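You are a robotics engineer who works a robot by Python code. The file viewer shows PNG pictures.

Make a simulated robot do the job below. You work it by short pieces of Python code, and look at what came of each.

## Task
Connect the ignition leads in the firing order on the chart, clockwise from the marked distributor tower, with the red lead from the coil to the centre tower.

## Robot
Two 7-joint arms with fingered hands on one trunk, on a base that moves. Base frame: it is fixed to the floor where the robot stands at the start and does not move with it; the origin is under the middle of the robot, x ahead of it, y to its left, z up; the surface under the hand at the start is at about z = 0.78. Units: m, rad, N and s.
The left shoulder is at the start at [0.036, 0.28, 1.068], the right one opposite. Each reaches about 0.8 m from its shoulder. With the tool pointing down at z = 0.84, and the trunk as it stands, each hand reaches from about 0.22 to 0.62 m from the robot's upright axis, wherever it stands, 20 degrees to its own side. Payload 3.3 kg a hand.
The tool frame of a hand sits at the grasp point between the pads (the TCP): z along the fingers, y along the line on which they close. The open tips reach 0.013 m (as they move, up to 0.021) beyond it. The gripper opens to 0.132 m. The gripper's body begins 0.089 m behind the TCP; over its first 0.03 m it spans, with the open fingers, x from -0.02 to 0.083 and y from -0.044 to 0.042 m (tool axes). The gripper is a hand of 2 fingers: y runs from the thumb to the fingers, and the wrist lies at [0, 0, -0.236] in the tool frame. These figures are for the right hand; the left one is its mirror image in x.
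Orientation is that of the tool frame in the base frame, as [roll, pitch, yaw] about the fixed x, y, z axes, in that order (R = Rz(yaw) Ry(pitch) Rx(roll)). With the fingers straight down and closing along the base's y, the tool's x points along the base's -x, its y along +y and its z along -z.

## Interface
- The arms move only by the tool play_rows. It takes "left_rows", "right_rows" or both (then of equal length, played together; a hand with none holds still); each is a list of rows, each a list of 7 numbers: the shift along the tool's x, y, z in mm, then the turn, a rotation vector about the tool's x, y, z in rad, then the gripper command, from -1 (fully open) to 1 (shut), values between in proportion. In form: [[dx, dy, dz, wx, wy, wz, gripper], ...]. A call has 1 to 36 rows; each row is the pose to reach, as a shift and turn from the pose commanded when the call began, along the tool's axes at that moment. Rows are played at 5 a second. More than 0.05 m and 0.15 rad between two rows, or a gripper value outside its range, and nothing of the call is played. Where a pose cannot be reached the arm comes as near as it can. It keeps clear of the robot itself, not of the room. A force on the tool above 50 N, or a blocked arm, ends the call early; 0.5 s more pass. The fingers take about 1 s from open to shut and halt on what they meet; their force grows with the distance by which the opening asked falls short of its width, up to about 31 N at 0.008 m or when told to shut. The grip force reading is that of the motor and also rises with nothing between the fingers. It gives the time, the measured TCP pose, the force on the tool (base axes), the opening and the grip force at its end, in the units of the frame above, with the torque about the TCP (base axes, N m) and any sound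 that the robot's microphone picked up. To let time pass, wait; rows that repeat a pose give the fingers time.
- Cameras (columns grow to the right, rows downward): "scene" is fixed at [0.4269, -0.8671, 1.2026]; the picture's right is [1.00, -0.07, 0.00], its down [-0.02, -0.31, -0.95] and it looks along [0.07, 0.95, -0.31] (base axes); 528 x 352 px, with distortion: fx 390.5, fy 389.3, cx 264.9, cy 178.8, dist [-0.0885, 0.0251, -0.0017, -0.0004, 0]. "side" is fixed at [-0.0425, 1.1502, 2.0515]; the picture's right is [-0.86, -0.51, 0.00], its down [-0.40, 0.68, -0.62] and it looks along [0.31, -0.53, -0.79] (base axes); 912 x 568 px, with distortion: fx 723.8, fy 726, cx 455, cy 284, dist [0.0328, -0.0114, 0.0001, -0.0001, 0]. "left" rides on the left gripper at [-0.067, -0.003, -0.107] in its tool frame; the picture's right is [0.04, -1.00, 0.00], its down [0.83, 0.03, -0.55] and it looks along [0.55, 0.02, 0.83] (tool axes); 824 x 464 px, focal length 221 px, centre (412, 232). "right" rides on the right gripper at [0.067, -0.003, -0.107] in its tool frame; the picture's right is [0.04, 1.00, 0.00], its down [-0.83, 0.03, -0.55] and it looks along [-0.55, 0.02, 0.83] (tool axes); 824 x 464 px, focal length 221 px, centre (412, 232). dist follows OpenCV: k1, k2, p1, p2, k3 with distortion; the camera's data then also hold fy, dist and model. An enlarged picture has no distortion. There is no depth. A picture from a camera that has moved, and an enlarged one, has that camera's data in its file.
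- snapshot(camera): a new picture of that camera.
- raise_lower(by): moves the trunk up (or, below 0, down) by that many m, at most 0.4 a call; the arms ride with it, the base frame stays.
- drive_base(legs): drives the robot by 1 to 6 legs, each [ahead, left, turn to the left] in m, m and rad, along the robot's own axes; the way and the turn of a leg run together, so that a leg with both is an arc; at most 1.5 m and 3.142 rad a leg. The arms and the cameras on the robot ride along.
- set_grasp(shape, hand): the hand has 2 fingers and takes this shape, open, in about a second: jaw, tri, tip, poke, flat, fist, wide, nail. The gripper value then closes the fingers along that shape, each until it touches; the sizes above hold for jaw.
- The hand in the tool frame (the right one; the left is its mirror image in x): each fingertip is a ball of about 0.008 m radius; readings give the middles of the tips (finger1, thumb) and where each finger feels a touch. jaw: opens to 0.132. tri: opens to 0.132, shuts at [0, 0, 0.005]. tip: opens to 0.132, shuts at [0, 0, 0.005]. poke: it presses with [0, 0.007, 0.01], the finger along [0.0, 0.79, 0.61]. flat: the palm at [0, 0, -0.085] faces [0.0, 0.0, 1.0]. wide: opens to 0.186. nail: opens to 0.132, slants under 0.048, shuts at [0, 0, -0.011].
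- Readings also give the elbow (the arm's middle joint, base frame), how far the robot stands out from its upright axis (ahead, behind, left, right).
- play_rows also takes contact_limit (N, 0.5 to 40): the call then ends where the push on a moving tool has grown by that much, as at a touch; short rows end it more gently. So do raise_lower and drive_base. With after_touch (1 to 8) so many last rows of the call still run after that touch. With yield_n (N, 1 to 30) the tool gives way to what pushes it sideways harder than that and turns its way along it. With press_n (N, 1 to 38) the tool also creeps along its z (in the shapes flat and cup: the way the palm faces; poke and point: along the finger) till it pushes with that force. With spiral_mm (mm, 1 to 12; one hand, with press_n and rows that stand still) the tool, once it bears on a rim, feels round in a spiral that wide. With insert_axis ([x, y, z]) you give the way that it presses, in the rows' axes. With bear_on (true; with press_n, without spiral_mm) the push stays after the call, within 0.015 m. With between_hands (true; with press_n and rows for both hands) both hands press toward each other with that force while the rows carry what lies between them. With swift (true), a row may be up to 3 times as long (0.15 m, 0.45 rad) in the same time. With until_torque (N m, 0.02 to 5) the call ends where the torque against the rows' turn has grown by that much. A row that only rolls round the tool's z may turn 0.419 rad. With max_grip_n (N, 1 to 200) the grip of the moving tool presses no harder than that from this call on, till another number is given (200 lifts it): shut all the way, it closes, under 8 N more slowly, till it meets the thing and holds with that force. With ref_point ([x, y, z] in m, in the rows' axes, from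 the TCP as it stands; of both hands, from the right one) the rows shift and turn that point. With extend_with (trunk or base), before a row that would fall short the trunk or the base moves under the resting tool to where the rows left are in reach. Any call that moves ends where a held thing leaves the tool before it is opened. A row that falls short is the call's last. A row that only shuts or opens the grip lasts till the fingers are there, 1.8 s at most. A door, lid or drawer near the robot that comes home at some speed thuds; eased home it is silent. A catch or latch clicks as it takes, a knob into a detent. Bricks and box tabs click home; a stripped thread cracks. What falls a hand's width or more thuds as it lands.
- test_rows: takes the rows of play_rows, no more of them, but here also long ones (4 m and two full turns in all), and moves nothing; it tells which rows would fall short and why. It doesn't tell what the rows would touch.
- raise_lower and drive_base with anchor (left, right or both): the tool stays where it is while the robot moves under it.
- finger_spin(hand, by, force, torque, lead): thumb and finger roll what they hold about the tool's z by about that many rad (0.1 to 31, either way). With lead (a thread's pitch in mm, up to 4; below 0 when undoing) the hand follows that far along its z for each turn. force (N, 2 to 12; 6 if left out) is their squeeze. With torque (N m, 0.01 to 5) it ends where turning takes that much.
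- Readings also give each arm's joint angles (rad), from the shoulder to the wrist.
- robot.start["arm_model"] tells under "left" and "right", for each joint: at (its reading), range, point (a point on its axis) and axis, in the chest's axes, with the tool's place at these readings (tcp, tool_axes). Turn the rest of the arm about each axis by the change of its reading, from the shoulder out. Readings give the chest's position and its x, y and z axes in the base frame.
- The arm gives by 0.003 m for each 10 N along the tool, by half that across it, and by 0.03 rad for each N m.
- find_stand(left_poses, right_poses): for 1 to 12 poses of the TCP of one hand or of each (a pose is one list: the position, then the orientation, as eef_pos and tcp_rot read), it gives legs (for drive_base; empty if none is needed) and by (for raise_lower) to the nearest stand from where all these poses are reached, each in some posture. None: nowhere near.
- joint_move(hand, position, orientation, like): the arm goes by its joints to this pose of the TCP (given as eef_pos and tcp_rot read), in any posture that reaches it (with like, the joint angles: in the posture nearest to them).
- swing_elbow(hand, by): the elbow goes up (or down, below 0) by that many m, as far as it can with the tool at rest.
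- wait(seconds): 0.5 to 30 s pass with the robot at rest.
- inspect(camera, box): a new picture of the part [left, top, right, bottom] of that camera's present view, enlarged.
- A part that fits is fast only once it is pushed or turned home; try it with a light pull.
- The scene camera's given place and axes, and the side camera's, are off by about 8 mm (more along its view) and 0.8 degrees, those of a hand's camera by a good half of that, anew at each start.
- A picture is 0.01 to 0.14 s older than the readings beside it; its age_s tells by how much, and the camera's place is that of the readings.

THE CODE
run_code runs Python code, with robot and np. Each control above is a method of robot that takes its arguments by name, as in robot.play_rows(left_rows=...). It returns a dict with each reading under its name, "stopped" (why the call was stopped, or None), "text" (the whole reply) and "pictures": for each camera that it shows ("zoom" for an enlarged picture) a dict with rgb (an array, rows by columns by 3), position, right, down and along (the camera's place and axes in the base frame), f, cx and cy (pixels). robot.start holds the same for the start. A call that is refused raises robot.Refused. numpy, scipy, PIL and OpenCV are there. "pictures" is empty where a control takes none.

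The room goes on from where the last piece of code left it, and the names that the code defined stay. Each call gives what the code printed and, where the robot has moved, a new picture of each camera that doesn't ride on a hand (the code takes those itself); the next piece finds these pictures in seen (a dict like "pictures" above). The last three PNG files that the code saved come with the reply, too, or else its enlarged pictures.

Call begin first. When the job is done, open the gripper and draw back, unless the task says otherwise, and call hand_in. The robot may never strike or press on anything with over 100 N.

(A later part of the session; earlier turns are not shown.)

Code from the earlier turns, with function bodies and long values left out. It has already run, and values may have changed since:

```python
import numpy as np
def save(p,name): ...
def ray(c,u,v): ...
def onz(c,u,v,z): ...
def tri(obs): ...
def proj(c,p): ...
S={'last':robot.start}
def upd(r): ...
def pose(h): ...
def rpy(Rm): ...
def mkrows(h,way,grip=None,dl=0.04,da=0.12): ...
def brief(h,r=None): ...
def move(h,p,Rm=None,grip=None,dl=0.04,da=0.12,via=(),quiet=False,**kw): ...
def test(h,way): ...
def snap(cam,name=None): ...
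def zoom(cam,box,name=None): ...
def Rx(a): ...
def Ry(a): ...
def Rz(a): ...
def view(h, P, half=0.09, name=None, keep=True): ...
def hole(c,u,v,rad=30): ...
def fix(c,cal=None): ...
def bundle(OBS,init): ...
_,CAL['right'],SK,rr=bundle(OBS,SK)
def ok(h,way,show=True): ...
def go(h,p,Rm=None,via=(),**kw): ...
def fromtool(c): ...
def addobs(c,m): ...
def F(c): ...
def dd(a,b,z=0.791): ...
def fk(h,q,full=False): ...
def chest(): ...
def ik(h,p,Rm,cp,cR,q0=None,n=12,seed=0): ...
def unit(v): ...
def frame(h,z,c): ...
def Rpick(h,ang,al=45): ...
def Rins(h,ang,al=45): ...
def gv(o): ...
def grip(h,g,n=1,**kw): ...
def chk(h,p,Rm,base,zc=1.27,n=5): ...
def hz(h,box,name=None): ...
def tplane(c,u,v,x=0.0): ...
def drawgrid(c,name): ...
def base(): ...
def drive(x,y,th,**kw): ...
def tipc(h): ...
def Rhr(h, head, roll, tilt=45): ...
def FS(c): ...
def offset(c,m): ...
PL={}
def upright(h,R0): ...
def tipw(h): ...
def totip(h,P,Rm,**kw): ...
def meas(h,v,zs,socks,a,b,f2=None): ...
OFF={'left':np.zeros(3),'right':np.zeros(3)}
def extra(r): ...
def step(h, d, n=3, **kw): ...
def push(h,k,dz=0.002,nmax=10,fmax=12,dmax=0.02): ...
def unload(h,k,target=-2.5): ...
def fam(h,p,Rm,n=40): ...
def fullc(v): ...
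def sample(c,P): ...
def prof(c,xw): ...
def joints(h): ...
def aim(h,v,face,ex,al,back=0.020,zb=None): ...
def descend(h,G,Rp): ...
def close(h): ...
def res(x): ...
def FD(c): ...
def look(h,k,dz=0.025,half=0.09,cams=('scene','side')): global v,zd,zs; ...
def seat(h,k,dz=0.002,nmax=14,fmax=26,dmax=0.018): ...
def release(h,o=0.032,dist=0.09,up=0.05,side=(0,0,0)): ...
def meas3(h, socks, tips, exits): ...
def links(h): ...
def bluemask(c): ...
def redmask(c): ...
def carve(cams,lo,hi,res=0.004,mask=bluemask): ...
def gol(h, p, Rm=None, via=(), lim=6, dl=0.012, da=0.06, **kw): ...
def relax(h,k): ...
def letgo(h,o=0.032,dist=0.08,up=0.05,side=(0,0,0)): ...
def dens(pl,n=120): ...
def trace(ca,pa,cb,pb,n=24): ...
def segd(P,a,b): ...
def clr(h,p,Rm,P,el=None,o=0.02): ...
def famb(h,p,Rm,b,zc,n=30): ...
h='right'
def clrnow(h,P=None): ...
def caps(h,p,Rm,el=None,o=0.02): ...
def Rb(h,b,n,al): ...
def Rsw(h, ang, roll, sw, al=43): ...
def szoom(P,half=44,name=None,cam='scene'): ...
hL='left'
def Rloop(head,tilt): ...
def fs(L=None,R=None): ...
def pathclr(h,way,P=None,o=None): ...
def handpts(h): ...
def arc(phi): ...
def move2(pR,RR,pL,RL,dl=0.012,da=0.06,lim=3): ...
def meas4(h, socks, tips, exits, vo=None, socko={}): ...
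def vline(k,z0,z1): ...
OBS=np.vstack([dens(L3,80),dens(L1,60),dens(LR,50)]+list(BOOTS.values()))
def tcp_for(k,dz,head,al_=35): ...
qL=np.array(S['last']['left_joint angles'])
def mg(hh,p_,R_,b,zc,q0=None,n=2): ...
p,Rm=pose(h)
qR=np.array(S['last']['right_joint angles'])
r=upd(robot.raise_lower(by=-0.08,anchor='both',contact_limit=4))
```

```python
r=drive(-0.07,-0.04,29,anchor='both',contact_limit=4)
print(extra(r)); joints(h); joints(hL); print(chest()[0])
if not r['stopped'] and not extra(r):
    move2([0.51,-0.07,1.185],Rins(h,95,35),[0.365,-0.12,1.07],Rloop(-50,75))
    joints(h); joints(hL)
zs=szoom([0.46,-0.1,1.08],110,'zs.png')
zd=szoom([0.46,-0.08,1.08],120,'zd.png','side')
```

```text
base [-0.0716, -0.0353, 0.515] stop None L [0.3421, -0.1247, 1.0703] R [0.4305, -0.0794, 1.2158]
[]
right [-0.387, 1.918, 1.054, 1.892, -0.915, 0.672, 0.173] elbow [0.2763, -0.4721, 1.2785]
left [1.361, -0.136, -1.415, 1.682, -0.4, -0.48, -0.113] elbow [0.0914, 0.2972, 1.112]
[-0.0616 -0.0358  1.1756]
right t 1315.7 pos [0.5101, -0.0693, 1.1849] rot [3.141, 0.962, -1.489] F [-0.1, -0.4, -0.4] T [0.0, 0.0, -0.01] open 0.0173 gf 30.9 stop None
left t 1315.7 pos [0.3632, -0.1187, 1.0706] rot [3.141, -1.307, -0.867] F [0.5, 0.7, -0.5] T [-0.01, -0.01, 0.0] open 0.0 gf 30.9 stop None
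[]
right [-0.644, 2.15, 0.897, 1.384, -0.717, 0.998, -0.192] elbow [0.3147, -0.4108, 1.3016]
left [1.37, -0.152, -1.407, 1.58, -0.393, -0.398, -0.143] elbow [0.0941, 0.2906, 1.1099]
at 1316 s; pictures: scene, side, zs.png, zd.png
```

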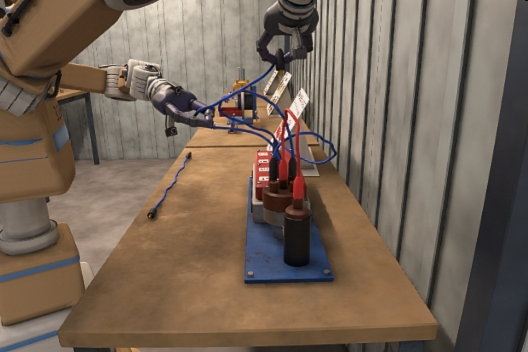

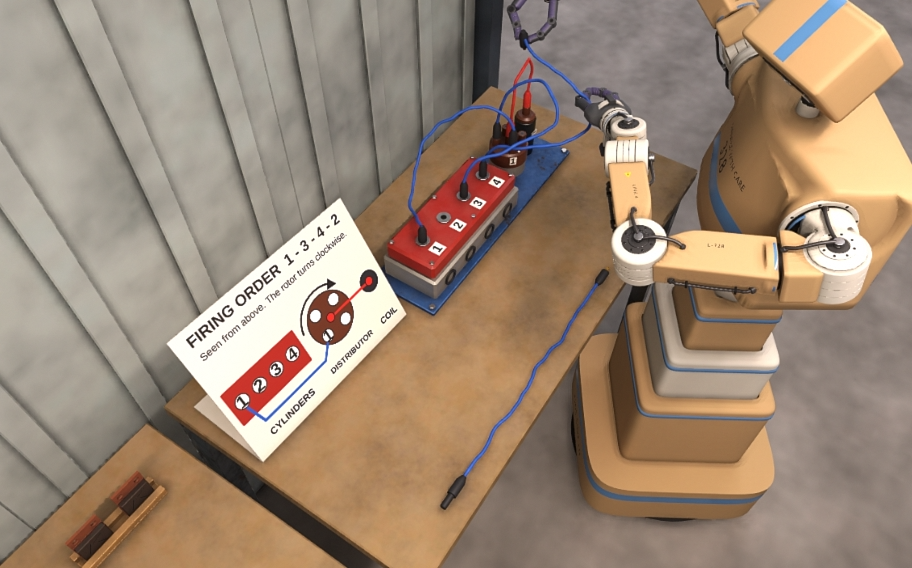

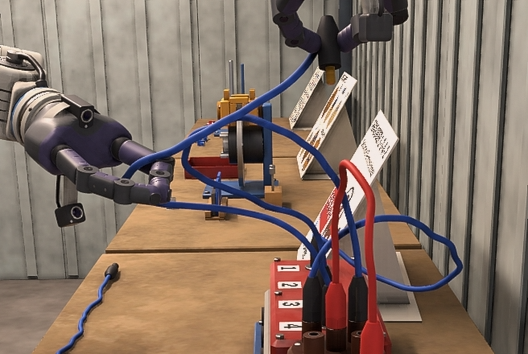

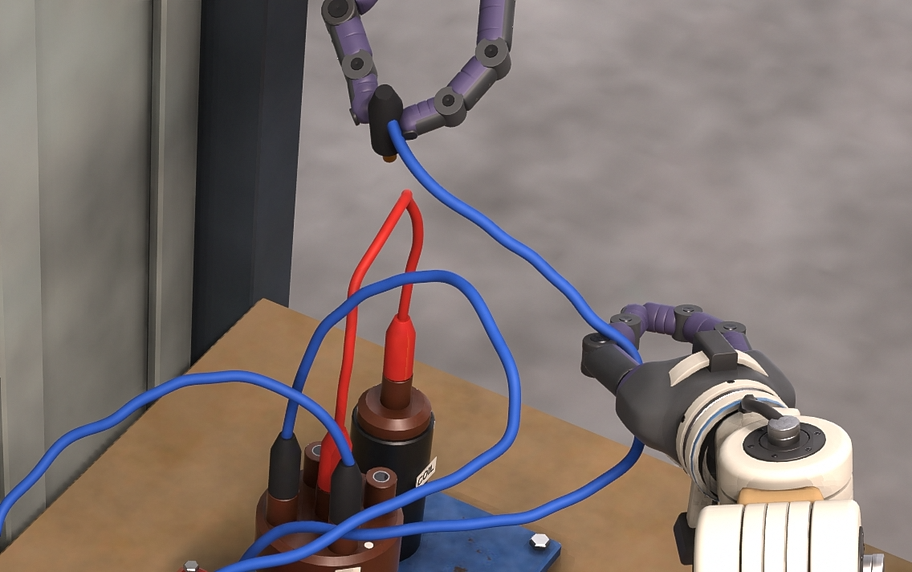

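```python
r=upd(robot.raise_lower(by=-0.04,anchor='both',contact_limit=4)); print(r['stopped'],extra(r))
r=drive(-0.022,-0.035,38,anchor='both',contact_limit=4)
print(extra(r)); joints(h); joints(hL); print(chest()[0]); brief(h); brief(hL)
```

```text
None []
base [-0.0185, -0.0353, 0.66] stop None L [0.3632, -0.1171, 1.0707] R [0.5102, -0.0691, 1.1844]
[]
right [-0.192, 1.878, 0.89, 1.686, -1.136, 0.871, -0.157] elbow [0.3769, -0.4277, 1.2369]
left [1.447, -0.237, -1.335, 1.695, -0.527, -0.421, -0.028] elbow [0.1066, 0.2949, 1.0937]
[-0.0101 -0.0323  1.1378]
right t 1321.7 pos [0.5102, -0.0691, 1.1844] rot [3.139, 0.956, -1.485] F [-0.3, -0.3, -0.3] T [0.0, 0.05, -0.02] open 0.0173 gf 31.1 stop None
left t 1321.7 pos [0.3632, -0.1171, 1.0707] rot [-3.14, -1.304, -0.871] F [-0.8, 0.4, -0.5] T [-0.02, -0.01, 0.05] open 0.0 gf 31.1 stop None
at 1322 s; pictures: scene, side
```

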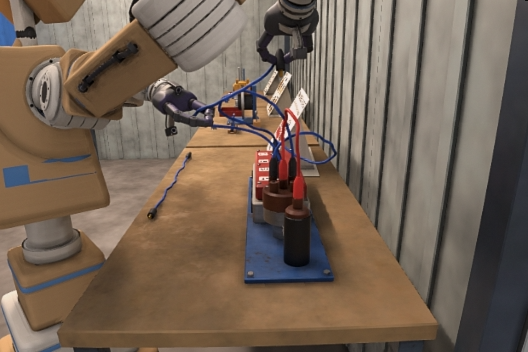

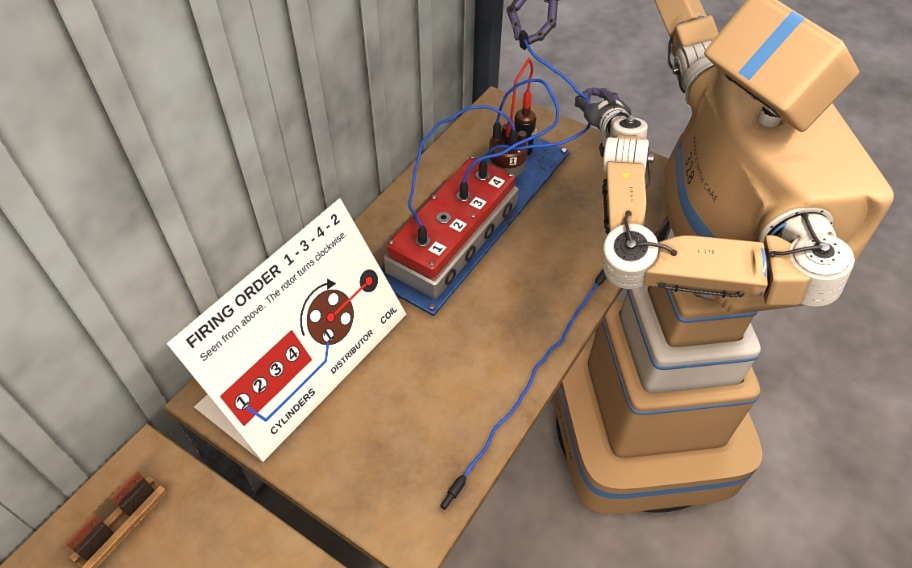

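```python
W=[([0.565,-0.06,1.15],Rins(h,110,35)),([0.582,-0.065,1.08],Rins(h,120,35)),([0.58,-0.08,1.0],Rins(h,126,35)),tcp_for('T4',0.02,127),tcp_for('T4',-0.016,127)]
pathclr(h,W); print(ok(h,W))
pathclr(hL,[([0.40,-0.115,1.065],Rloop(-48,75))])
move2(*W[0],[0.395,-0.115,1.068],Rloop(-49,75),dl=0.008)
joints(h); joints(hL)
zs=szoom([0.48,-0.1,1.06],100,'zs.png')
zd=szoom([0.48,-0.08,1.06],110,'zd.png','side')
```

```text
path clearance [(0.067, 'fmid'), (0.028, 'fprox'), (0.023, 'fprox'), (0.018, 'fprox'), (0.017, 'fprox')]
True
path clearance [(0.024, 'palm')]
right t 1324.7 pos [0.5654, -0.0614, 1.1496] rot [3.139, 0.959, -1.227] F [0.1, -0.4, 1.1] T [-0.03, 0.02, 0.03] open 0.0173 gf 30.3 stop None
left t 1324.7 pos [0.3951, -0.1148, 1.0682] rot [-3.13, -1.308, -0.864] F [0.1, -0.1, 0.1] T [-0.01, 0.03, -0.02] open 0.0 gf 31.4 stop None
[]
right [-0.497, 2.175, 0.637, 1.189, -0.915, 1.328, -0.588] elbow [0.407, -0.3529, 1.2786]
left [1.449, -0.279, -1.344, 1.548, -0.489, -0.349, -0.093] elbow [0.1113, 0.2823, 1.0972]
at 1325 s; pictures: scene, side, zs.png, zd.png
```

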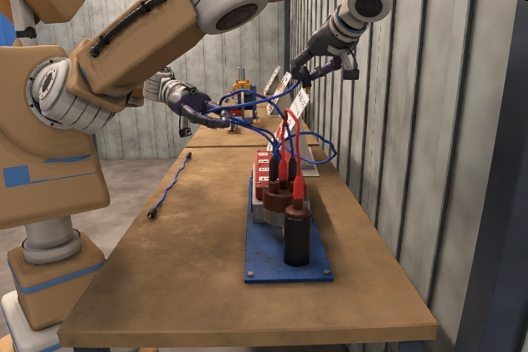

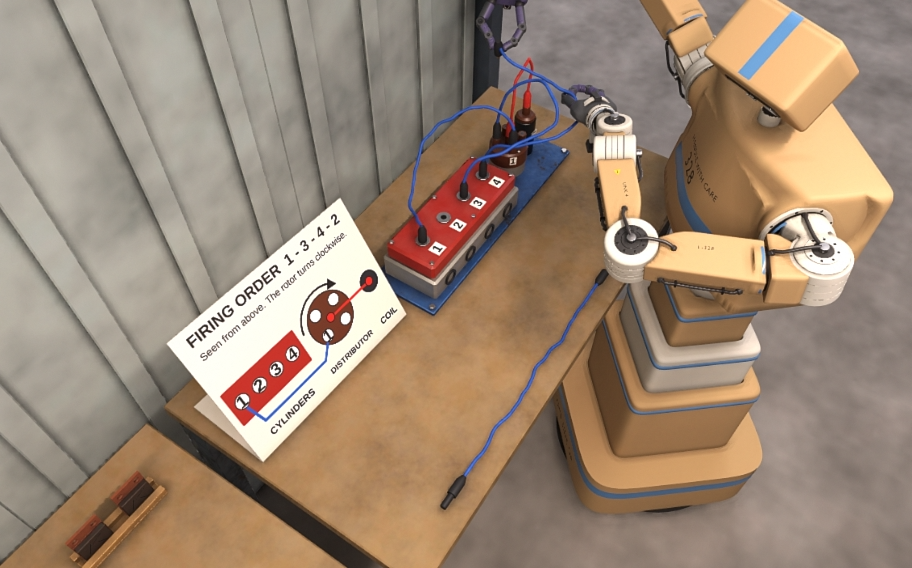

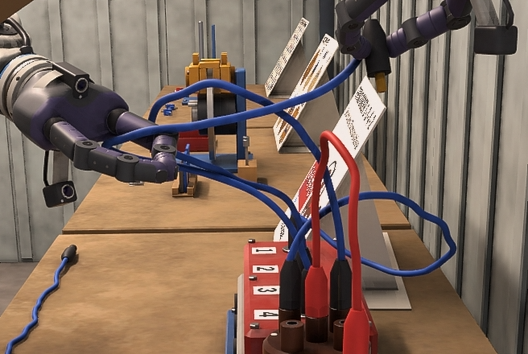

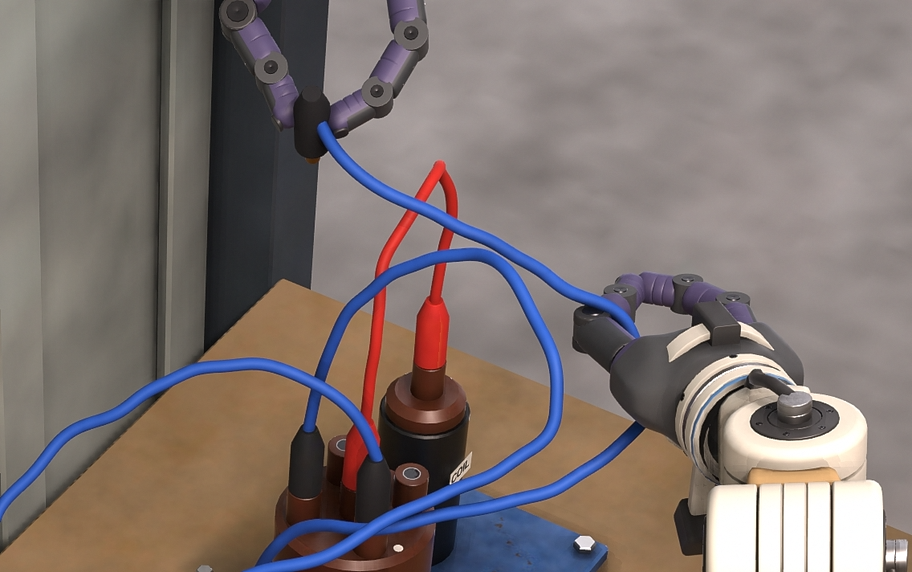

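```python
move2([0.578,-0.06,1.07],Rins(h,121,35),[0.402,-0.118,1.06],Rloop(-48,75),dl=0.008)
joints(h); joints(hL)
vr=view(h,[0.54,-0.07,1.0],0.14,'vr.png')
zs=szoom([0.5,-0.1,1.03],85,'zs.png')
zd=szoom([0.5,-0.08,1.03],100,'zd.png','side')
```

```text
right t 1328.4 pos [0.5791, -0.0591, 1.0696] rot [-3.138, 0.959, -1.024] F [0.8, 0.1, 0.3] T [0.0, 0.04, 0.05] open 0.0173 gf 31.0 stop None
left t 1328.4 pos [0.4025, -0.1175, 1.0606] rot [3.122, -1.307, -0.817] F [0.0, 0.3, -0.9] T [-0.01, 0.01, 0.02] open 0.0 gf 30.8 stop None
[]
right [-0.785, 2.246, 0.557, 1.031, -0.649, 1.508, -0.721] elbow [0.4327, -0.3167, 1.2509]
left [1.429, -0.297, -1.361, 1.515, -0.466, -0.353, -0.108] elbow [0.11, 0.2785, 1.0913]
at 1328 s; pictures: scene, side, vr.png, zs.png, zd.png
```

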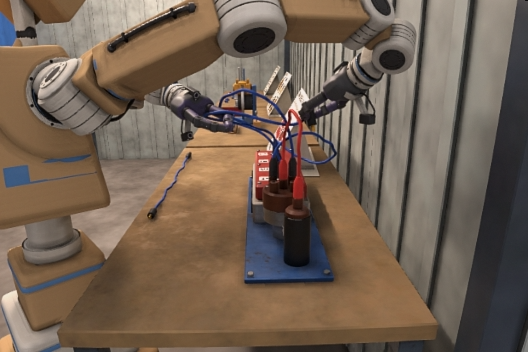

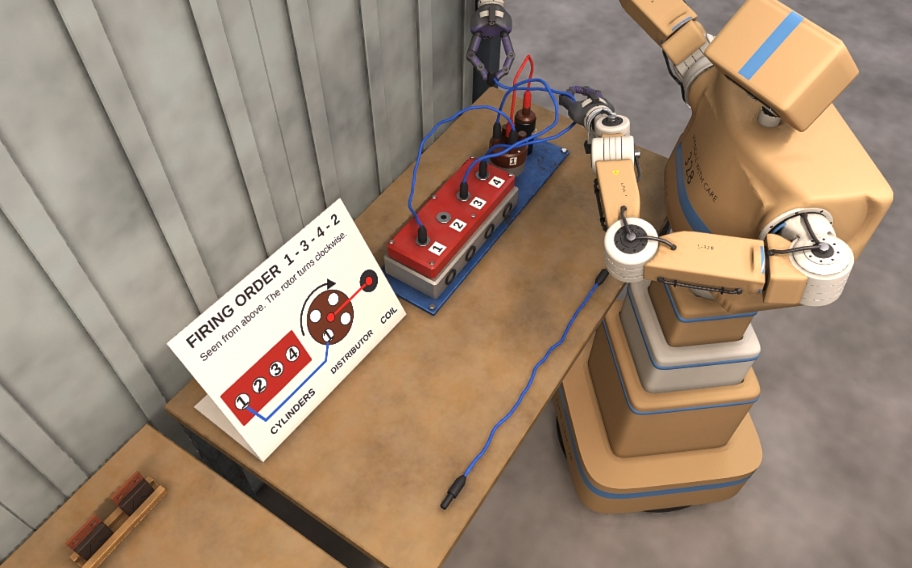

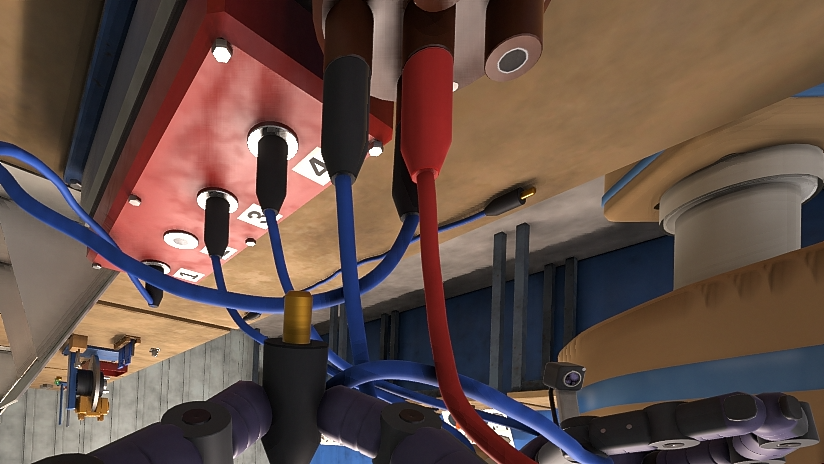

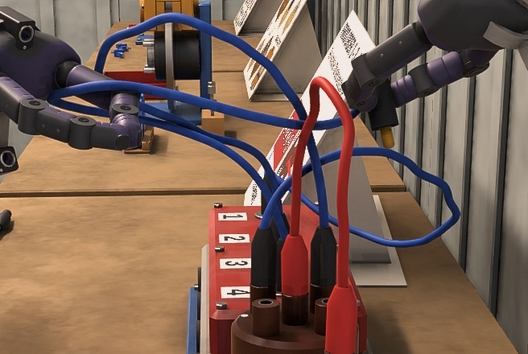

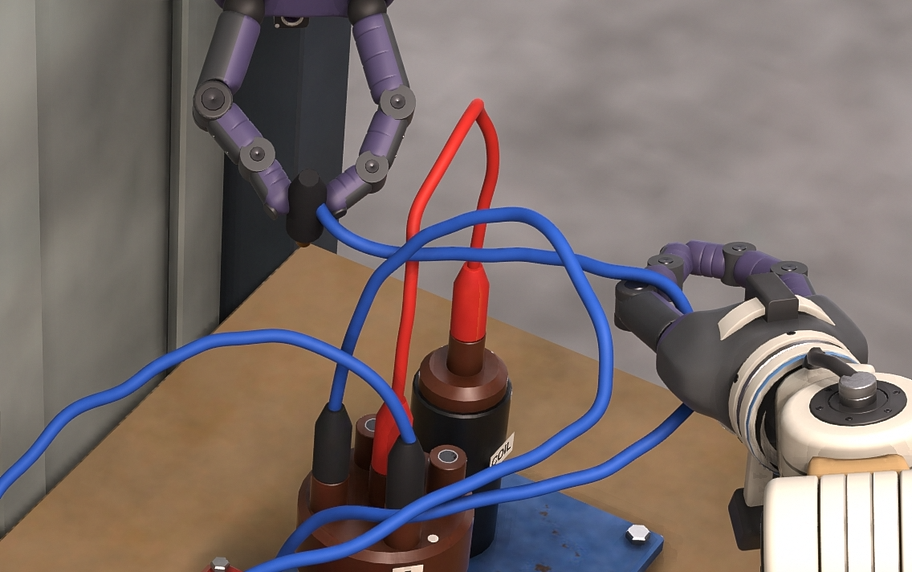

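```python
p,Rm=pose(h)
tip,e=tri([(vr,298,296),(zs,389,146),(zd,305,244)]); print(tip,e,Rm.T@(tip-p))
top,e=tri([(zs,371,80),(zd,310,178)]); print(top,e,Rm.T@(top-p))
a=(tip-top)/np.linalg.norm(tip-top); print(a,Rm.T@a,np.linalg.norm(tip-top))
```

```text
[ 0.583  -0.0673  1.0375] [1.4, 7.4, 6.7] [0.0315 0.001  0.0111]
[ 0.5735 -0.0558  1.0839] [3.5, 3.5] [-0.015   0.003  -0.0035]
[ 0.1932 -0.2371 -0.9521] [ 0.9534 -0.0407  0.2989] 0.048714771093244534
at 1328 s; pictures: none, as the robot has not moved
```

```python
v=vr
keepOFF={k:x.copy() for k,x in OFF.items()}
tp=meas4(h,{'T2':(513,60)},dict(h=(298,296),s=(389,146),d=(305,244)),dict(s=(371,80),d=(310,178)))
def tcp_up(k,dz,head):
    R_=upright(h,Rins(h,head,np.degrees(np.arctan2(PL[h]['ax'][2],PL[h]['ax'][0])))); return np.array(SK[k])+OFF[h]+[0,0,dz]-R_@PL[h]['tip'],R_
COIL=np.vstack([vline([0.5317,-0.169,0.8],[0.5317,-0.169,0.93]) if False else dens([[0.5317+0.026*np.cos(a),-0.169+0.026*np.sin(a),0.8],[0.5317+0.026*np.cos(a),-0.169+0.026*np.sin(a),0.915]],8) for a in np.linspace(0,6.28,12)])
qR=np.array(S['last']['right_joint angles'])
for hd in (125,130,135,140):
    for dz in (0.02,-0.0145):
        p_,R_=tcp_up('T4',dz,hd); c=clr(h,p_,R_,np.vstack([OBS,COIL]),None,0.0174); print(hd,dz,p_,sorted((b,a) for a,b in c.items())[:3],p_-0.236*R_[:,2],mg(h,p_,R_,(-0.0185,-0.0353,37.8),1.138,qR,1)[0],mg(h,p_,R_,(-0.0185,-0.0353,37.8),1.09,qR,1)[0])
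```

```text
off [ 0.0032  0.0012 -0.0029] other [-0.0031  0.0006 -0.0006] tip [ 0.5783 -0.065   1.0372] axis [ 0.1943 -0.2115 -0.9579] len 0.0475 res [ 0.2  0.1 -0.4  0.   0.   0.  -0.3 -0.3  0.4  0.4 -0.2  0.9 -1.  -0.3  3.7 -2.5  3.   3.3] 
 tool {'tip': array([0.0319, 0.0005, 0.016 ]), 'ax': array([ 0.9459, -0.0549,  0.3197])} al 18.676330232791024
125 0.02 [ 0.5454 -0.0787  0.9843] [(0.016, 'fprox'), (0.021, 'fmid'), (0.024, 'ftip')] [ 0.677  -0.2595  1.0597] -1 0.01
125 -0.0145 [ 0.5454 -0.0787  0.9498] [(0.015, 'fprox'), (0.021, 'fmid'), (0.024, 'ftip')] [ 0.677  -0.2595  1.0252] -1 -1
130 0.02 [ 0.5456 -0.0783  0.9843] [(0.019, 'fprox'), (0.021, 'fmid'), (0.025, 'ftip')] [ 0.6925 -0.2469  1.0597] -1 -1
130 -0.0145 [ 0.5456 -0.0783  0.9498] [(0.018, 'fprox'), (0.02, 'fmid'), (0.025, 'ftip')] [ 0.6925 -0.2469  1.0252] -1 -1
135 0.02 [ 0.5458 -0.0779  0.9843] [(0.021, 'fmid'), (0.021, 'fprox'), (0.025, 'ttip')] [ 0.7068 -0.233   1.0597] -1 -1
135 -0.0145 [ 0.5458 -0.0779  0.9498] [(0.02, 'fprox'), (0.021, 'fmid'), (0.024, 'ttip')] [ 0.7068 -0.233   1.0252] -1 -1
140 0.02 [ 0.5459 -0.0774  0.9843] [(0.023, 'fmid'), (0.023, 'fprox'), (0.024, 'ttip')] [ 0.7199 -0.2179  1.0597] -1 -1
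140 -0.0145 [ 0.5459 -0.0774  0.9498] [(0.022, 'fprox'), (0.022, 'ttip'), (0.023, 'fmid')] [ 0.7199 -0.2179  1.0252] -1 -1
at 1328 s; pictures: none, as the robot has not moved
```

```python
c=seen['scene']
for u in ((108,205),(96,125),(0,228)):
    o,d=ray(c,*u)[:2]; print(u,[np.round(o+d*(y-o[1])/d[1],3) for y in (-0.05,-0.1,-0.15,-0.2,-0.25)])
qL=np.array(S['last']['left_joint angles'])
def tcp_t(k,dz,head,a_):
    R_=Rins(h,head,a_); return np.array(SK[k])+OFF[h]+[0,0,dz]-R_@PL[h]['tip'],R_
for b in ((-0.0185,-0.0353,37.8),(-0.015,-0.04,40),(-0.012,-0.04,42),(-0.012,-0.04,44)):
    for zc in (1.138,1.11):
        print(b,zc,[[mg(h,*tcp_t('T4',-0.0145,hd,a_),b,zc,qR,1)[0] for a_ in (19,25,30)] for hd in (120,125)],'L',mg(hL,*pose(hL),b,zc,qL,1)[0],mg(hL,[0.38,-0.1,1.06],Rloop(-45,75),b,zc,qL,1)[0])
```

```text
(108, 205) [array([ 0.137, -0.05 ,  0.881]), array([ 0.155, -0.1  ,  0.9  ]), array([ 0.173, -0.15 ,  0.92 ]), array([ 0.19, -0.2 ,  0.94]), array([ 0.208, -0.25 ,  0.959])]
(96, 125) [array([ 0.134, -0.05 ,  1.06 ]), array([ 0.152, -0.1  ,  1.069]), array([ 0.17 , -0.15 ,  1.078]), array([ 0.188, -0.2  ,  1.086]), array([ 0.206, -0.25 ,  1.095])]
(0, 228) [array([-0.117, -0.05 ,  0.83 ]), array([-0.084, -0.1  ,  0.852]), array([-0.05 , -0.15 ,  0.875]), array([-0.017, -0.2  ,  0.898]), array([ 0.016, -0.25 ,  0.921])]
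(-0.0185, -0.0353, 37.8) 1.138 [[-1, 0.0, 0.16], [-1, -1, 0.06]] L 0.11 0.19
(-0.0185, -0.0353, 37.8) 1.11 [[-1, 0.14, 0.28], [-1, 0.02, 0.17]] L 0.11 0.19
(-0.015, -0.04, 40) 1.138 [[-1, 0.14, 0.29], [-1, 0.02, 0.18]] L 0.09 0.18
(-0.015, -0.04, 40) 1.11 [[0.05, 0.29, 0.41], [-1, 0.15, 0.29]] L 0.09 0.17
(-0.012, -0.04, 42) 1.138 [[0.03, 0.31, 0.44], [-1, 0.15, 0.31]] L 0.07 0.15
(-0.012, -0.04, 42) 1.11 [[0.25, 0.47, 0.56], [0.06, 0.3, 0.43]] L 0.07 0.15
(-0.012, -0.04, 44) 1.138 [[0.23, 0.49, 0.6], [0.01, 0.3, 0.44]] L 0.03 0.12
(-0.012, -0.04, 44) 1.11 [[0.49, 0.66, 0.7], [0.23, 0.46, 0.56]] L 0.03 0.12
at 1328 s; pictures: none, as the robot has not moved
```

```python
r=upd(robot.raise_lower(by=-0.045,anchor='both',contact_limit=4)); print(r['stopped'],extra(r)); joints(h); joints(hL)
r=drive(-0.016,-0.04,41.5,anchor='both',contact_limit=4)
print(extra(r)); joints(h); joints(hL); print(chest()[0]); brief(h); brief(hL)
W=[([0.578,-0.07,1.03],tcp_up('T4',0,125)[1]),([0.572,-0.078,0.99],tcp_up('T4',0,126)[1]),tcp_up('T4',0.02,126),tcp_up('T4',-0.018,126)]
pathclr(h,W); print(ok(h,W))
```

```text
None []
right [-0.784, 2.244, 0.557, 1.035, -0.653, 1.504, -0.721] elbow [0.4313, -0.318, 1.2473]
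left [1.429, -0.297, -1.36, 1.515, -0.466, -0.353, -0.108] elbow [0.11, 0.2785, 1.0913]
base [-0.0194, -0.0416, 0.675] stop None L [0.4029, -0.1171, 1.0603] R [0.579, -0.0588, 1.07]
[]
right [-0.757, 2.225, 0.55, 1.066, -0.665, 1.487, -0.723] elbow [0.4382, -0.3192, 1.2496]
left [1.426, -0.291, -1.363, 1.525, -0.461, -0.344, -0.119] elbow [0.1065, 0.2749, 1.0884]
[-0.0072 -0.0368  1.1376]
right t 1330.5 pos [0.579, -0.0588, 1.07] rot [-3.14, 0.957, -1.02] F [0.2, -0.5, -0.3] T [0.0, 0.01, -0.01] open 0.0173 gf 31.5 stop None
left t 1330.5 pos [0.4029, -0.1171, 1.0603] rot [3.137, -1.313, -0.832] F [-0.2, 0.5, 0.1] T [0.0, 0.0, 0.01] open 0.0 gf 30.7 stop None
path clearance [(0.024, 'fprox'), (0.031, 'fmid'), (0.017, 'fprox'), (0.015, 'fprox')]
right hand would fall short: row 2, 3, 4 (row 2: joint 1 at its end (1 is at the shoulder); short by 0.041 m and 0.017 rad; another posture of the arm reaches the last pose; with extend_with the robot looks for a place from which the rows are in reach)
right fingertips at the last pose, as now bent (base frame): [[0.531, -0.084, 0.947], [0.553, -0.069, 0.945]]
False
at 1330 s; pictures: scene, side
```

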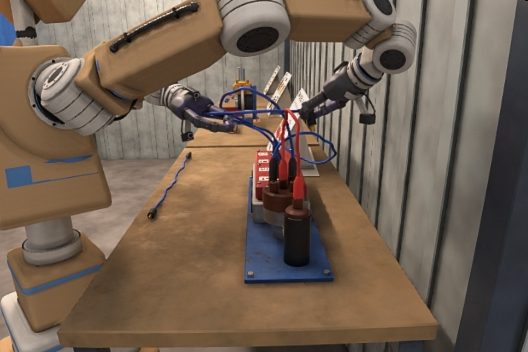

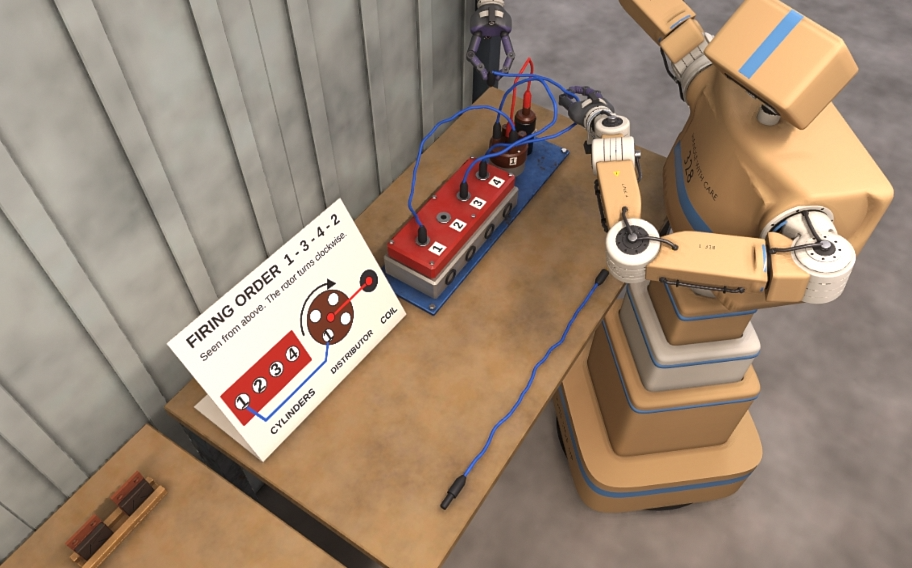

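```python
print(r['text'])
vr=view(h,[0.54,-0.07,1.03],0.14,'vr.png')
zs=szoom([0.5,-0.1,1.03],85,'zs.png')
zd=szoom([0.5,-0.08,1.03],100,'zd.png','side')
```

```text
time: 1330.5
left_eef_pos: [0.4029, -0.1171, 1.0603]
left_tcp_rot: [3.137, -1.313, -0.832]
left_wrist_force: [-0.2, 0.5, 0.1]
left_ft_torque: [0.0, 0.0, 0.01]
left_opening: 0.0
left_finger_force: 30.7
left_shape: jaw
left_fingertips: [[-0.0002, 0.0066, 0.0047], [0.0006, -0.0017, 0.0032]]
left_joint angles: [1.426, -0.291, -1.363, 1.525, -0.461, -0.344, -0.119]
left_elbow: [0.1065, 0.2749, 1.0884]
right_eef_pos: [0.579, -0.0588, 1.07]
right_tcp_rot: [-3.14, 0.957, -1.02]
right_wrist_force: [0.2, -0.5, -0.3]
right_ft_torque: [0.0, 0.01, -0.01]
right_opening: 0.0173
right_finger_force: 31.5
right_shape: jaw
right_fingertips: [[-0.0004, 0.0139, 0.0038], [0.0001, -0.0129, 0.0029]]
right_touch: [[0.0001, 0.0102, 0.0039], [0.0003, -0.0096, 0.0029]]
right_joint angles: [-0.757, 2.225, 0.55, 1.066, -0.665, 1.487, -0.723]
right_elbow: [0.4382, -0.3192, 1.2496]
trunk travel left (down, up): [-0.417, 0.343]
robot x, y, heading: [-0.0194, -0.0416, 0.675]
stands out: [0.509, 0.308, 0.343, 0.634]
chest position: [-0.0072, -0.0368, 1.1376]
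chest axes: [[0.779, 0.6253, -0.0467], [-0.6259, 0.7799, 0.0014], [0.0373, 0.0281, 0.9989]]
stops so far: 1
cut short: leg 2
at 1330 s; pictures: vr.png, zs.png, zd.png
```

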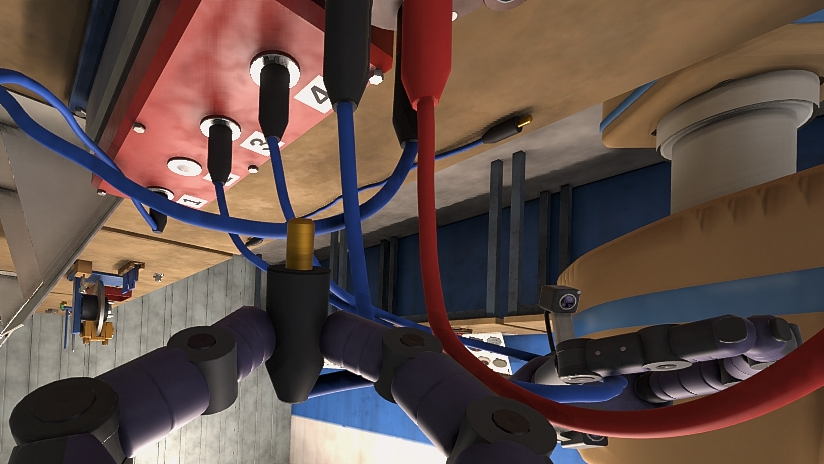

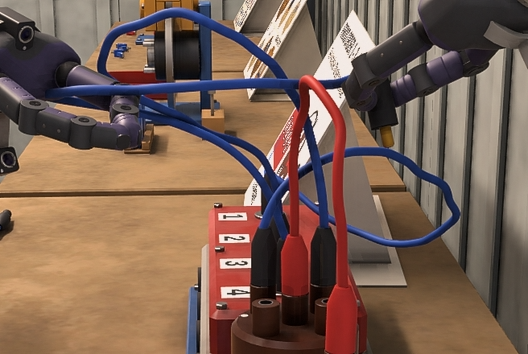

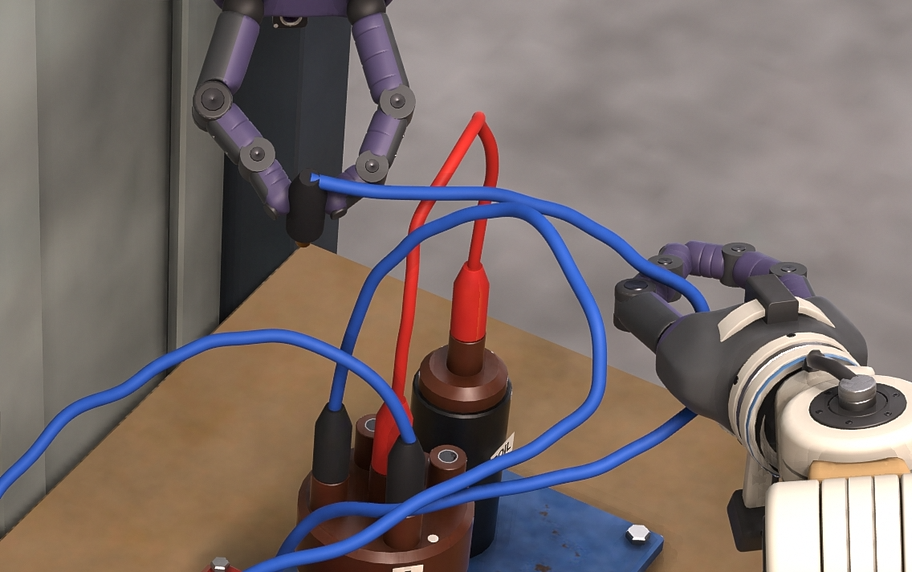

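```python
r=upd(robot.raise_lower(by=-0.045,contact_limit=3)); print(r['stopped'],extra(r),r['text'].split('\n')[-1]); joints(h); joints(hL); print(chest()[0]); brief(h); brief(hL)
vr=view(h,[0.55,-0.07,1.0],0.12,'vr.png')
zs=szoom([0.5,-0.1,1.0],85,'zs.png')
zd=szoom([0.5,-0.08,1.0],100,'zd.png','side')
```

```text
None [] stops so far: 1
right [-0.651, 2.18, 0.393, 1.173, -0.202, 1.459, -0.344] elbow [0.4365, -0.338, 1.2042]
left [1.442, -0.295, -1.358, 1.538, -0.468, -0.36, -0.117] elbow [0.1109, 0.2762, 1.0432]
[-0.0047 -0.0342  1.0935]
right t 1333.9 pos [0.5783, -0.0587, 1.0268] rot [-3.139, 0.96, -1.021] F [-0.3, -0.2, -0.5] T [0.02, 0.03, 0.04] open 0.0174 gf 30.4 stop None
left t 1333.9 pos [0.402, -0.1183, 1.0149] rot [3.139, -1.313, -0.832] F [0.0, -0.2, 0.2] T [0.01, 0.0, 0.0] open 0.0 gf 30.9 stop None
at 1334 s; pictures: scene, side, vr.png, zs.png, zd.png
```

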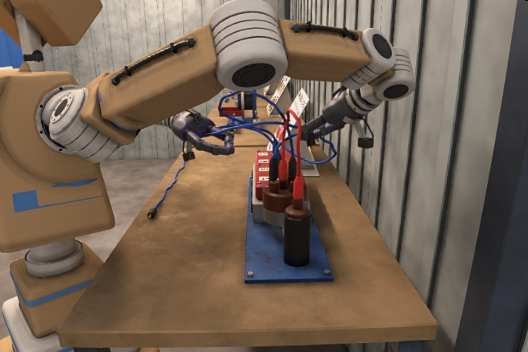

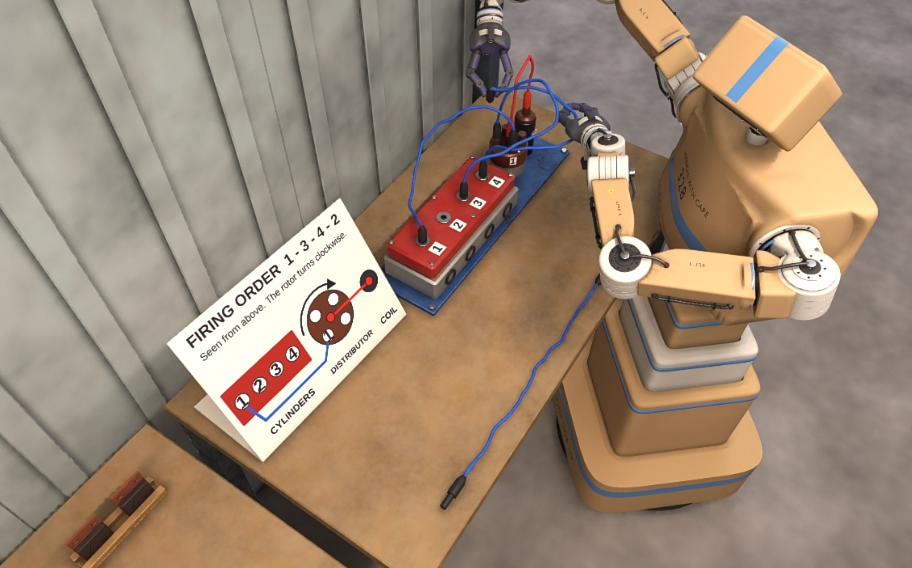

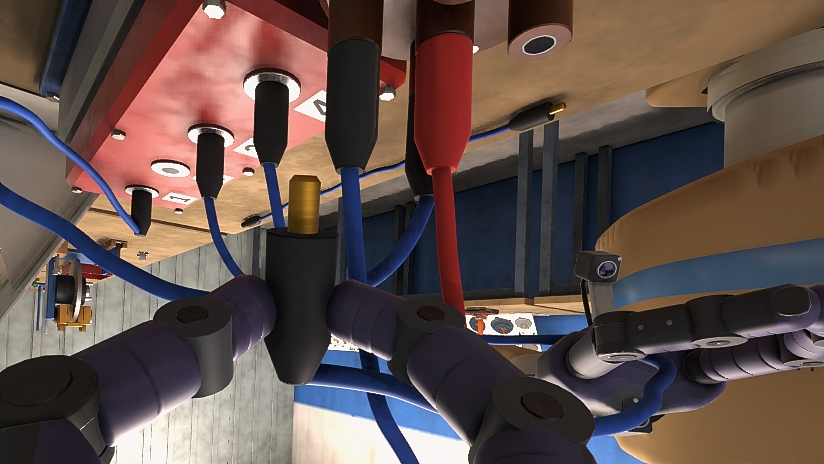

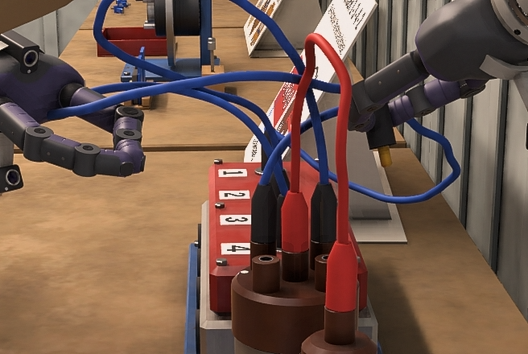

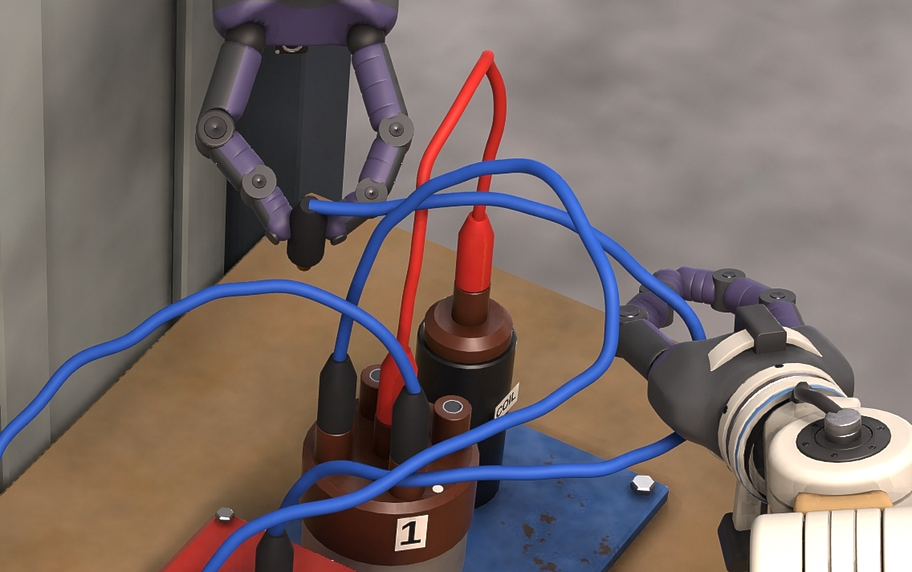

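```python
v=vr
tp=meas4(h,{'T2':(539,45)},dict(h=(304,178),s=(386,164),d=(305,268)),dict(h=(293,378),d=(309,203)))
for hd in (120,123,126):
    W=[([0.572,-0.074,0.99],tcp_up('T4',0,hd)[1]),tcp_up('T4',0.02,hd),tcp_up('T4',-0.018,hd)]
    pathclr(h,W); print(ok(h,W))
```

```text
off [ 0.0023  0.0016 -0.0027] other [-0.0031  0.0006 -0.0006] tip [ 0.5779 -0.0636  0.9932] axis [ 0.1495 -0.2615 -0.9536] len 0.0546 res [-0.3  0.1  0.1  0.   0.   0.  -0.3 -0.6  0.3  0.8 -0.1  1.6 -0.9 -0.3  0.1  0.  -0.2  0. ] 
 tool {'tip': array([0.0319, 0.0002, 0.0177]), 'ax': array([0.9538, 0.01  , 0.3002])} al 17.471085951895056
path clearance [(0.031, 'fprox'), (0.008, 'fprox'), (0.006, 'fprox')]
True
path clearance [(0.032, 'fmid'), (0.01, 'fprox'), (0.009, 'fprox')]
True
path clearance [(0.033, 'fmid'), (0.012, 'fprox'), (0.011, 'fprox')]
True
at 1334 s; pictures: scene, side
```

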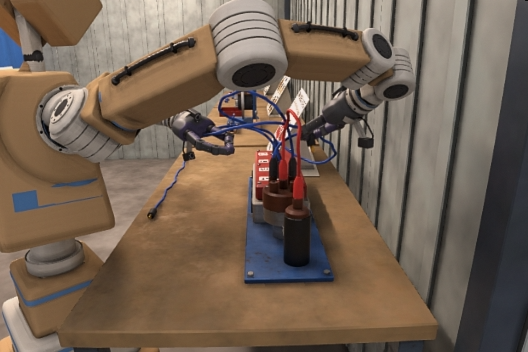

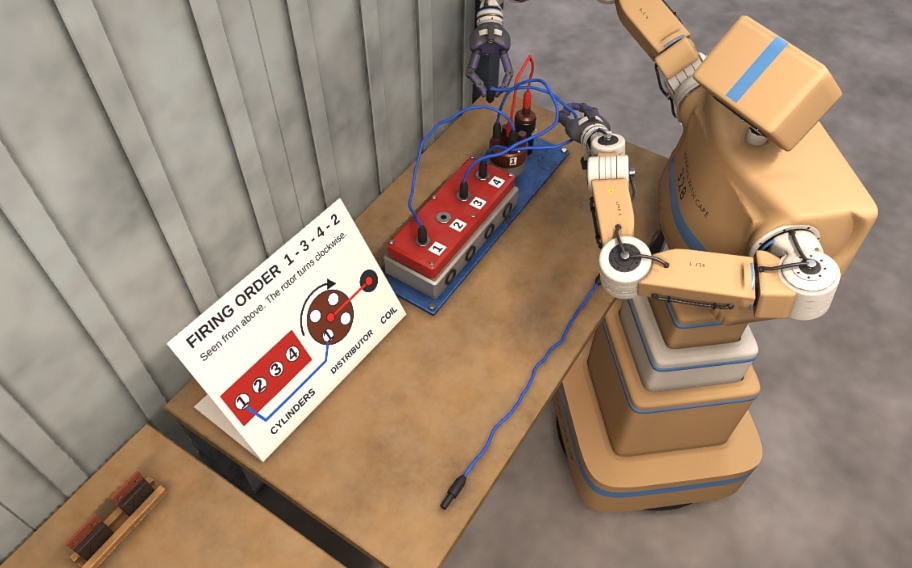

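```python
for hd in (129,132,135):
    W=[([0.572,-0.074,0.99],tcp_up('T4',0,hd)[1]),tcp_up('T4',0.02,hd),tcp_up('T4',-0.018,hd)]
    pathclr(h,W); print(hd,ok(h,W))
    p_,R_=W[-1]; print(p_-0.236*R_[:,2],mg(h,p_,R_,(-0.0194,-0.0416,38.7),1.0935,qR,1)[:2])
```

```text
path clearance [(0.034, 'fmid'), (0.014, 'fprox'), (0.013, 'fprox')]
129 True
[ 0.6853 -0.2568  1.0178] (-1, None)
path clearance [(0.036, 'fmid'), (0.015, 'fprox'), (0.014, 'fprox')]
right hand would fall short: row 2, 4 (row 2: joint 1 at its end (1 is at the shoulder); short by 0.003 m and 0.035 rad; another posture of the arm reaches the last pose; with extend_with the robot looks for a place from which the rows are in reach)
right fingertips at the last pose, as now bent (base frame): [[0.531, -0.088, 0.945], [0.552, -0.071, 0.945]]
132 False
[ 0.6946 -0.249   1.0178] (-1, None)
path clearance [(0.037, 'fmid'), (0.017, 'fmid'), (0.016, 'fmid')]
right hand would fall short: row 2, 4 (row 2: joint 1 at its end (1 is at the shoulder); short by 0.007 m and 0.07 rad; another posture of the arm reaches the last pose; with extend_with the robot looks for a place from which the rows are in reach)
right fingertips at the last pose, as now bent (base frame): [[0.532, -0.089, 0.945], [0.552, -0.07, 0.945]]
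135 False
[ 0.7034 -0.2406  1.0178] (-1, None)
at 1334 s; pictures: scene, side
```

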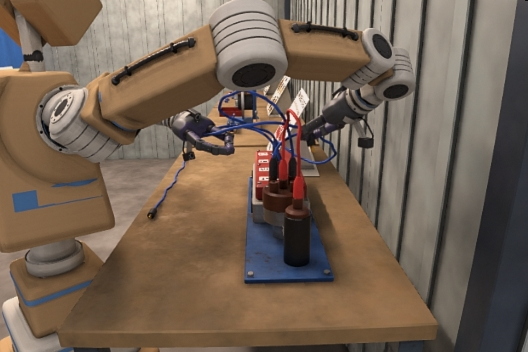

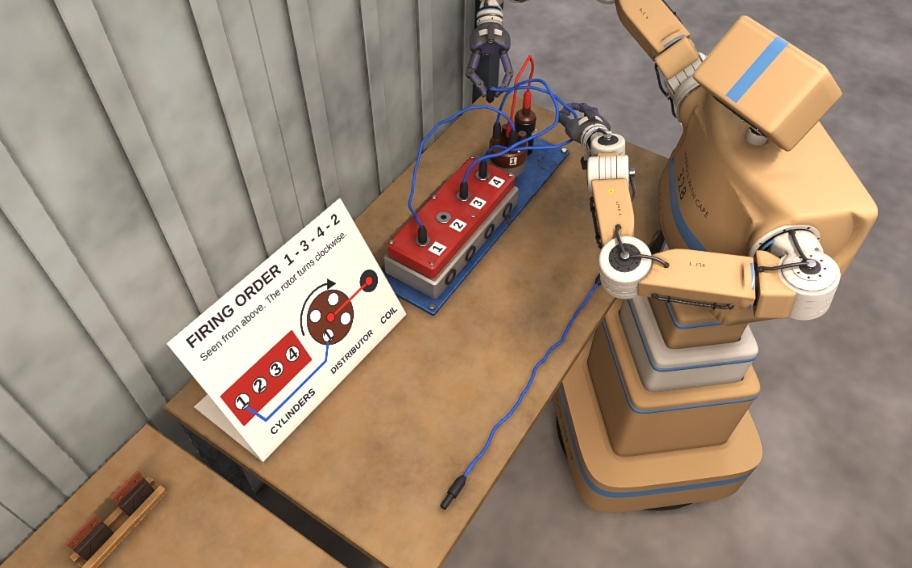

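```python
gol(hL,[0.378,-0.112,1.012],Rloop(-46,74),lim=2,dl=0.006); joints(hL)
b=base(); r=drive(b[0],b[1],43,anchor='both',contact_limit=4); print(r['text'].split('\n')[-1]); joints(h); joints(hL)
zs=szoom([0.48,-0.1,1.0],85,'zs.png')
zd=szoom([0.48,-0.08,1.0],100,'zd.png','side')
```

```text
left t 1335.3 pos [0.3783, -0.1108, 1.0124] rot [-3.132, -1.291, -0.815] F [2.1, -0.1, 0.5] T [-0.01, 0.04, -0.08] open 0.0 gf 31.1 stop None
left [1.436, -0.253, -1.353, 1.682, -0.517, -0.482, -0.045] elbow [0.1074, 0.2843, 1.0434]
base [-0.0193, -0.0444, 0.715] stop None L [0.3779, -0.1112, 1.0117] R [0.5767, -0.0597, 1.0258]
cut short: leg 1
right [-0.524, 2.129, 0.269, 1.234, -0.23, 1.442, -0.372] elbow [0.4374, -0.3391, 1.2102]
left [1.438, -0.293, -1.356, 1.639, -0.518, -0.438, -0.058] elbow [0.0969, 0.2817, 1.0419]
at 1336 s; pictures: scene, side, zs.png, zd.png
```

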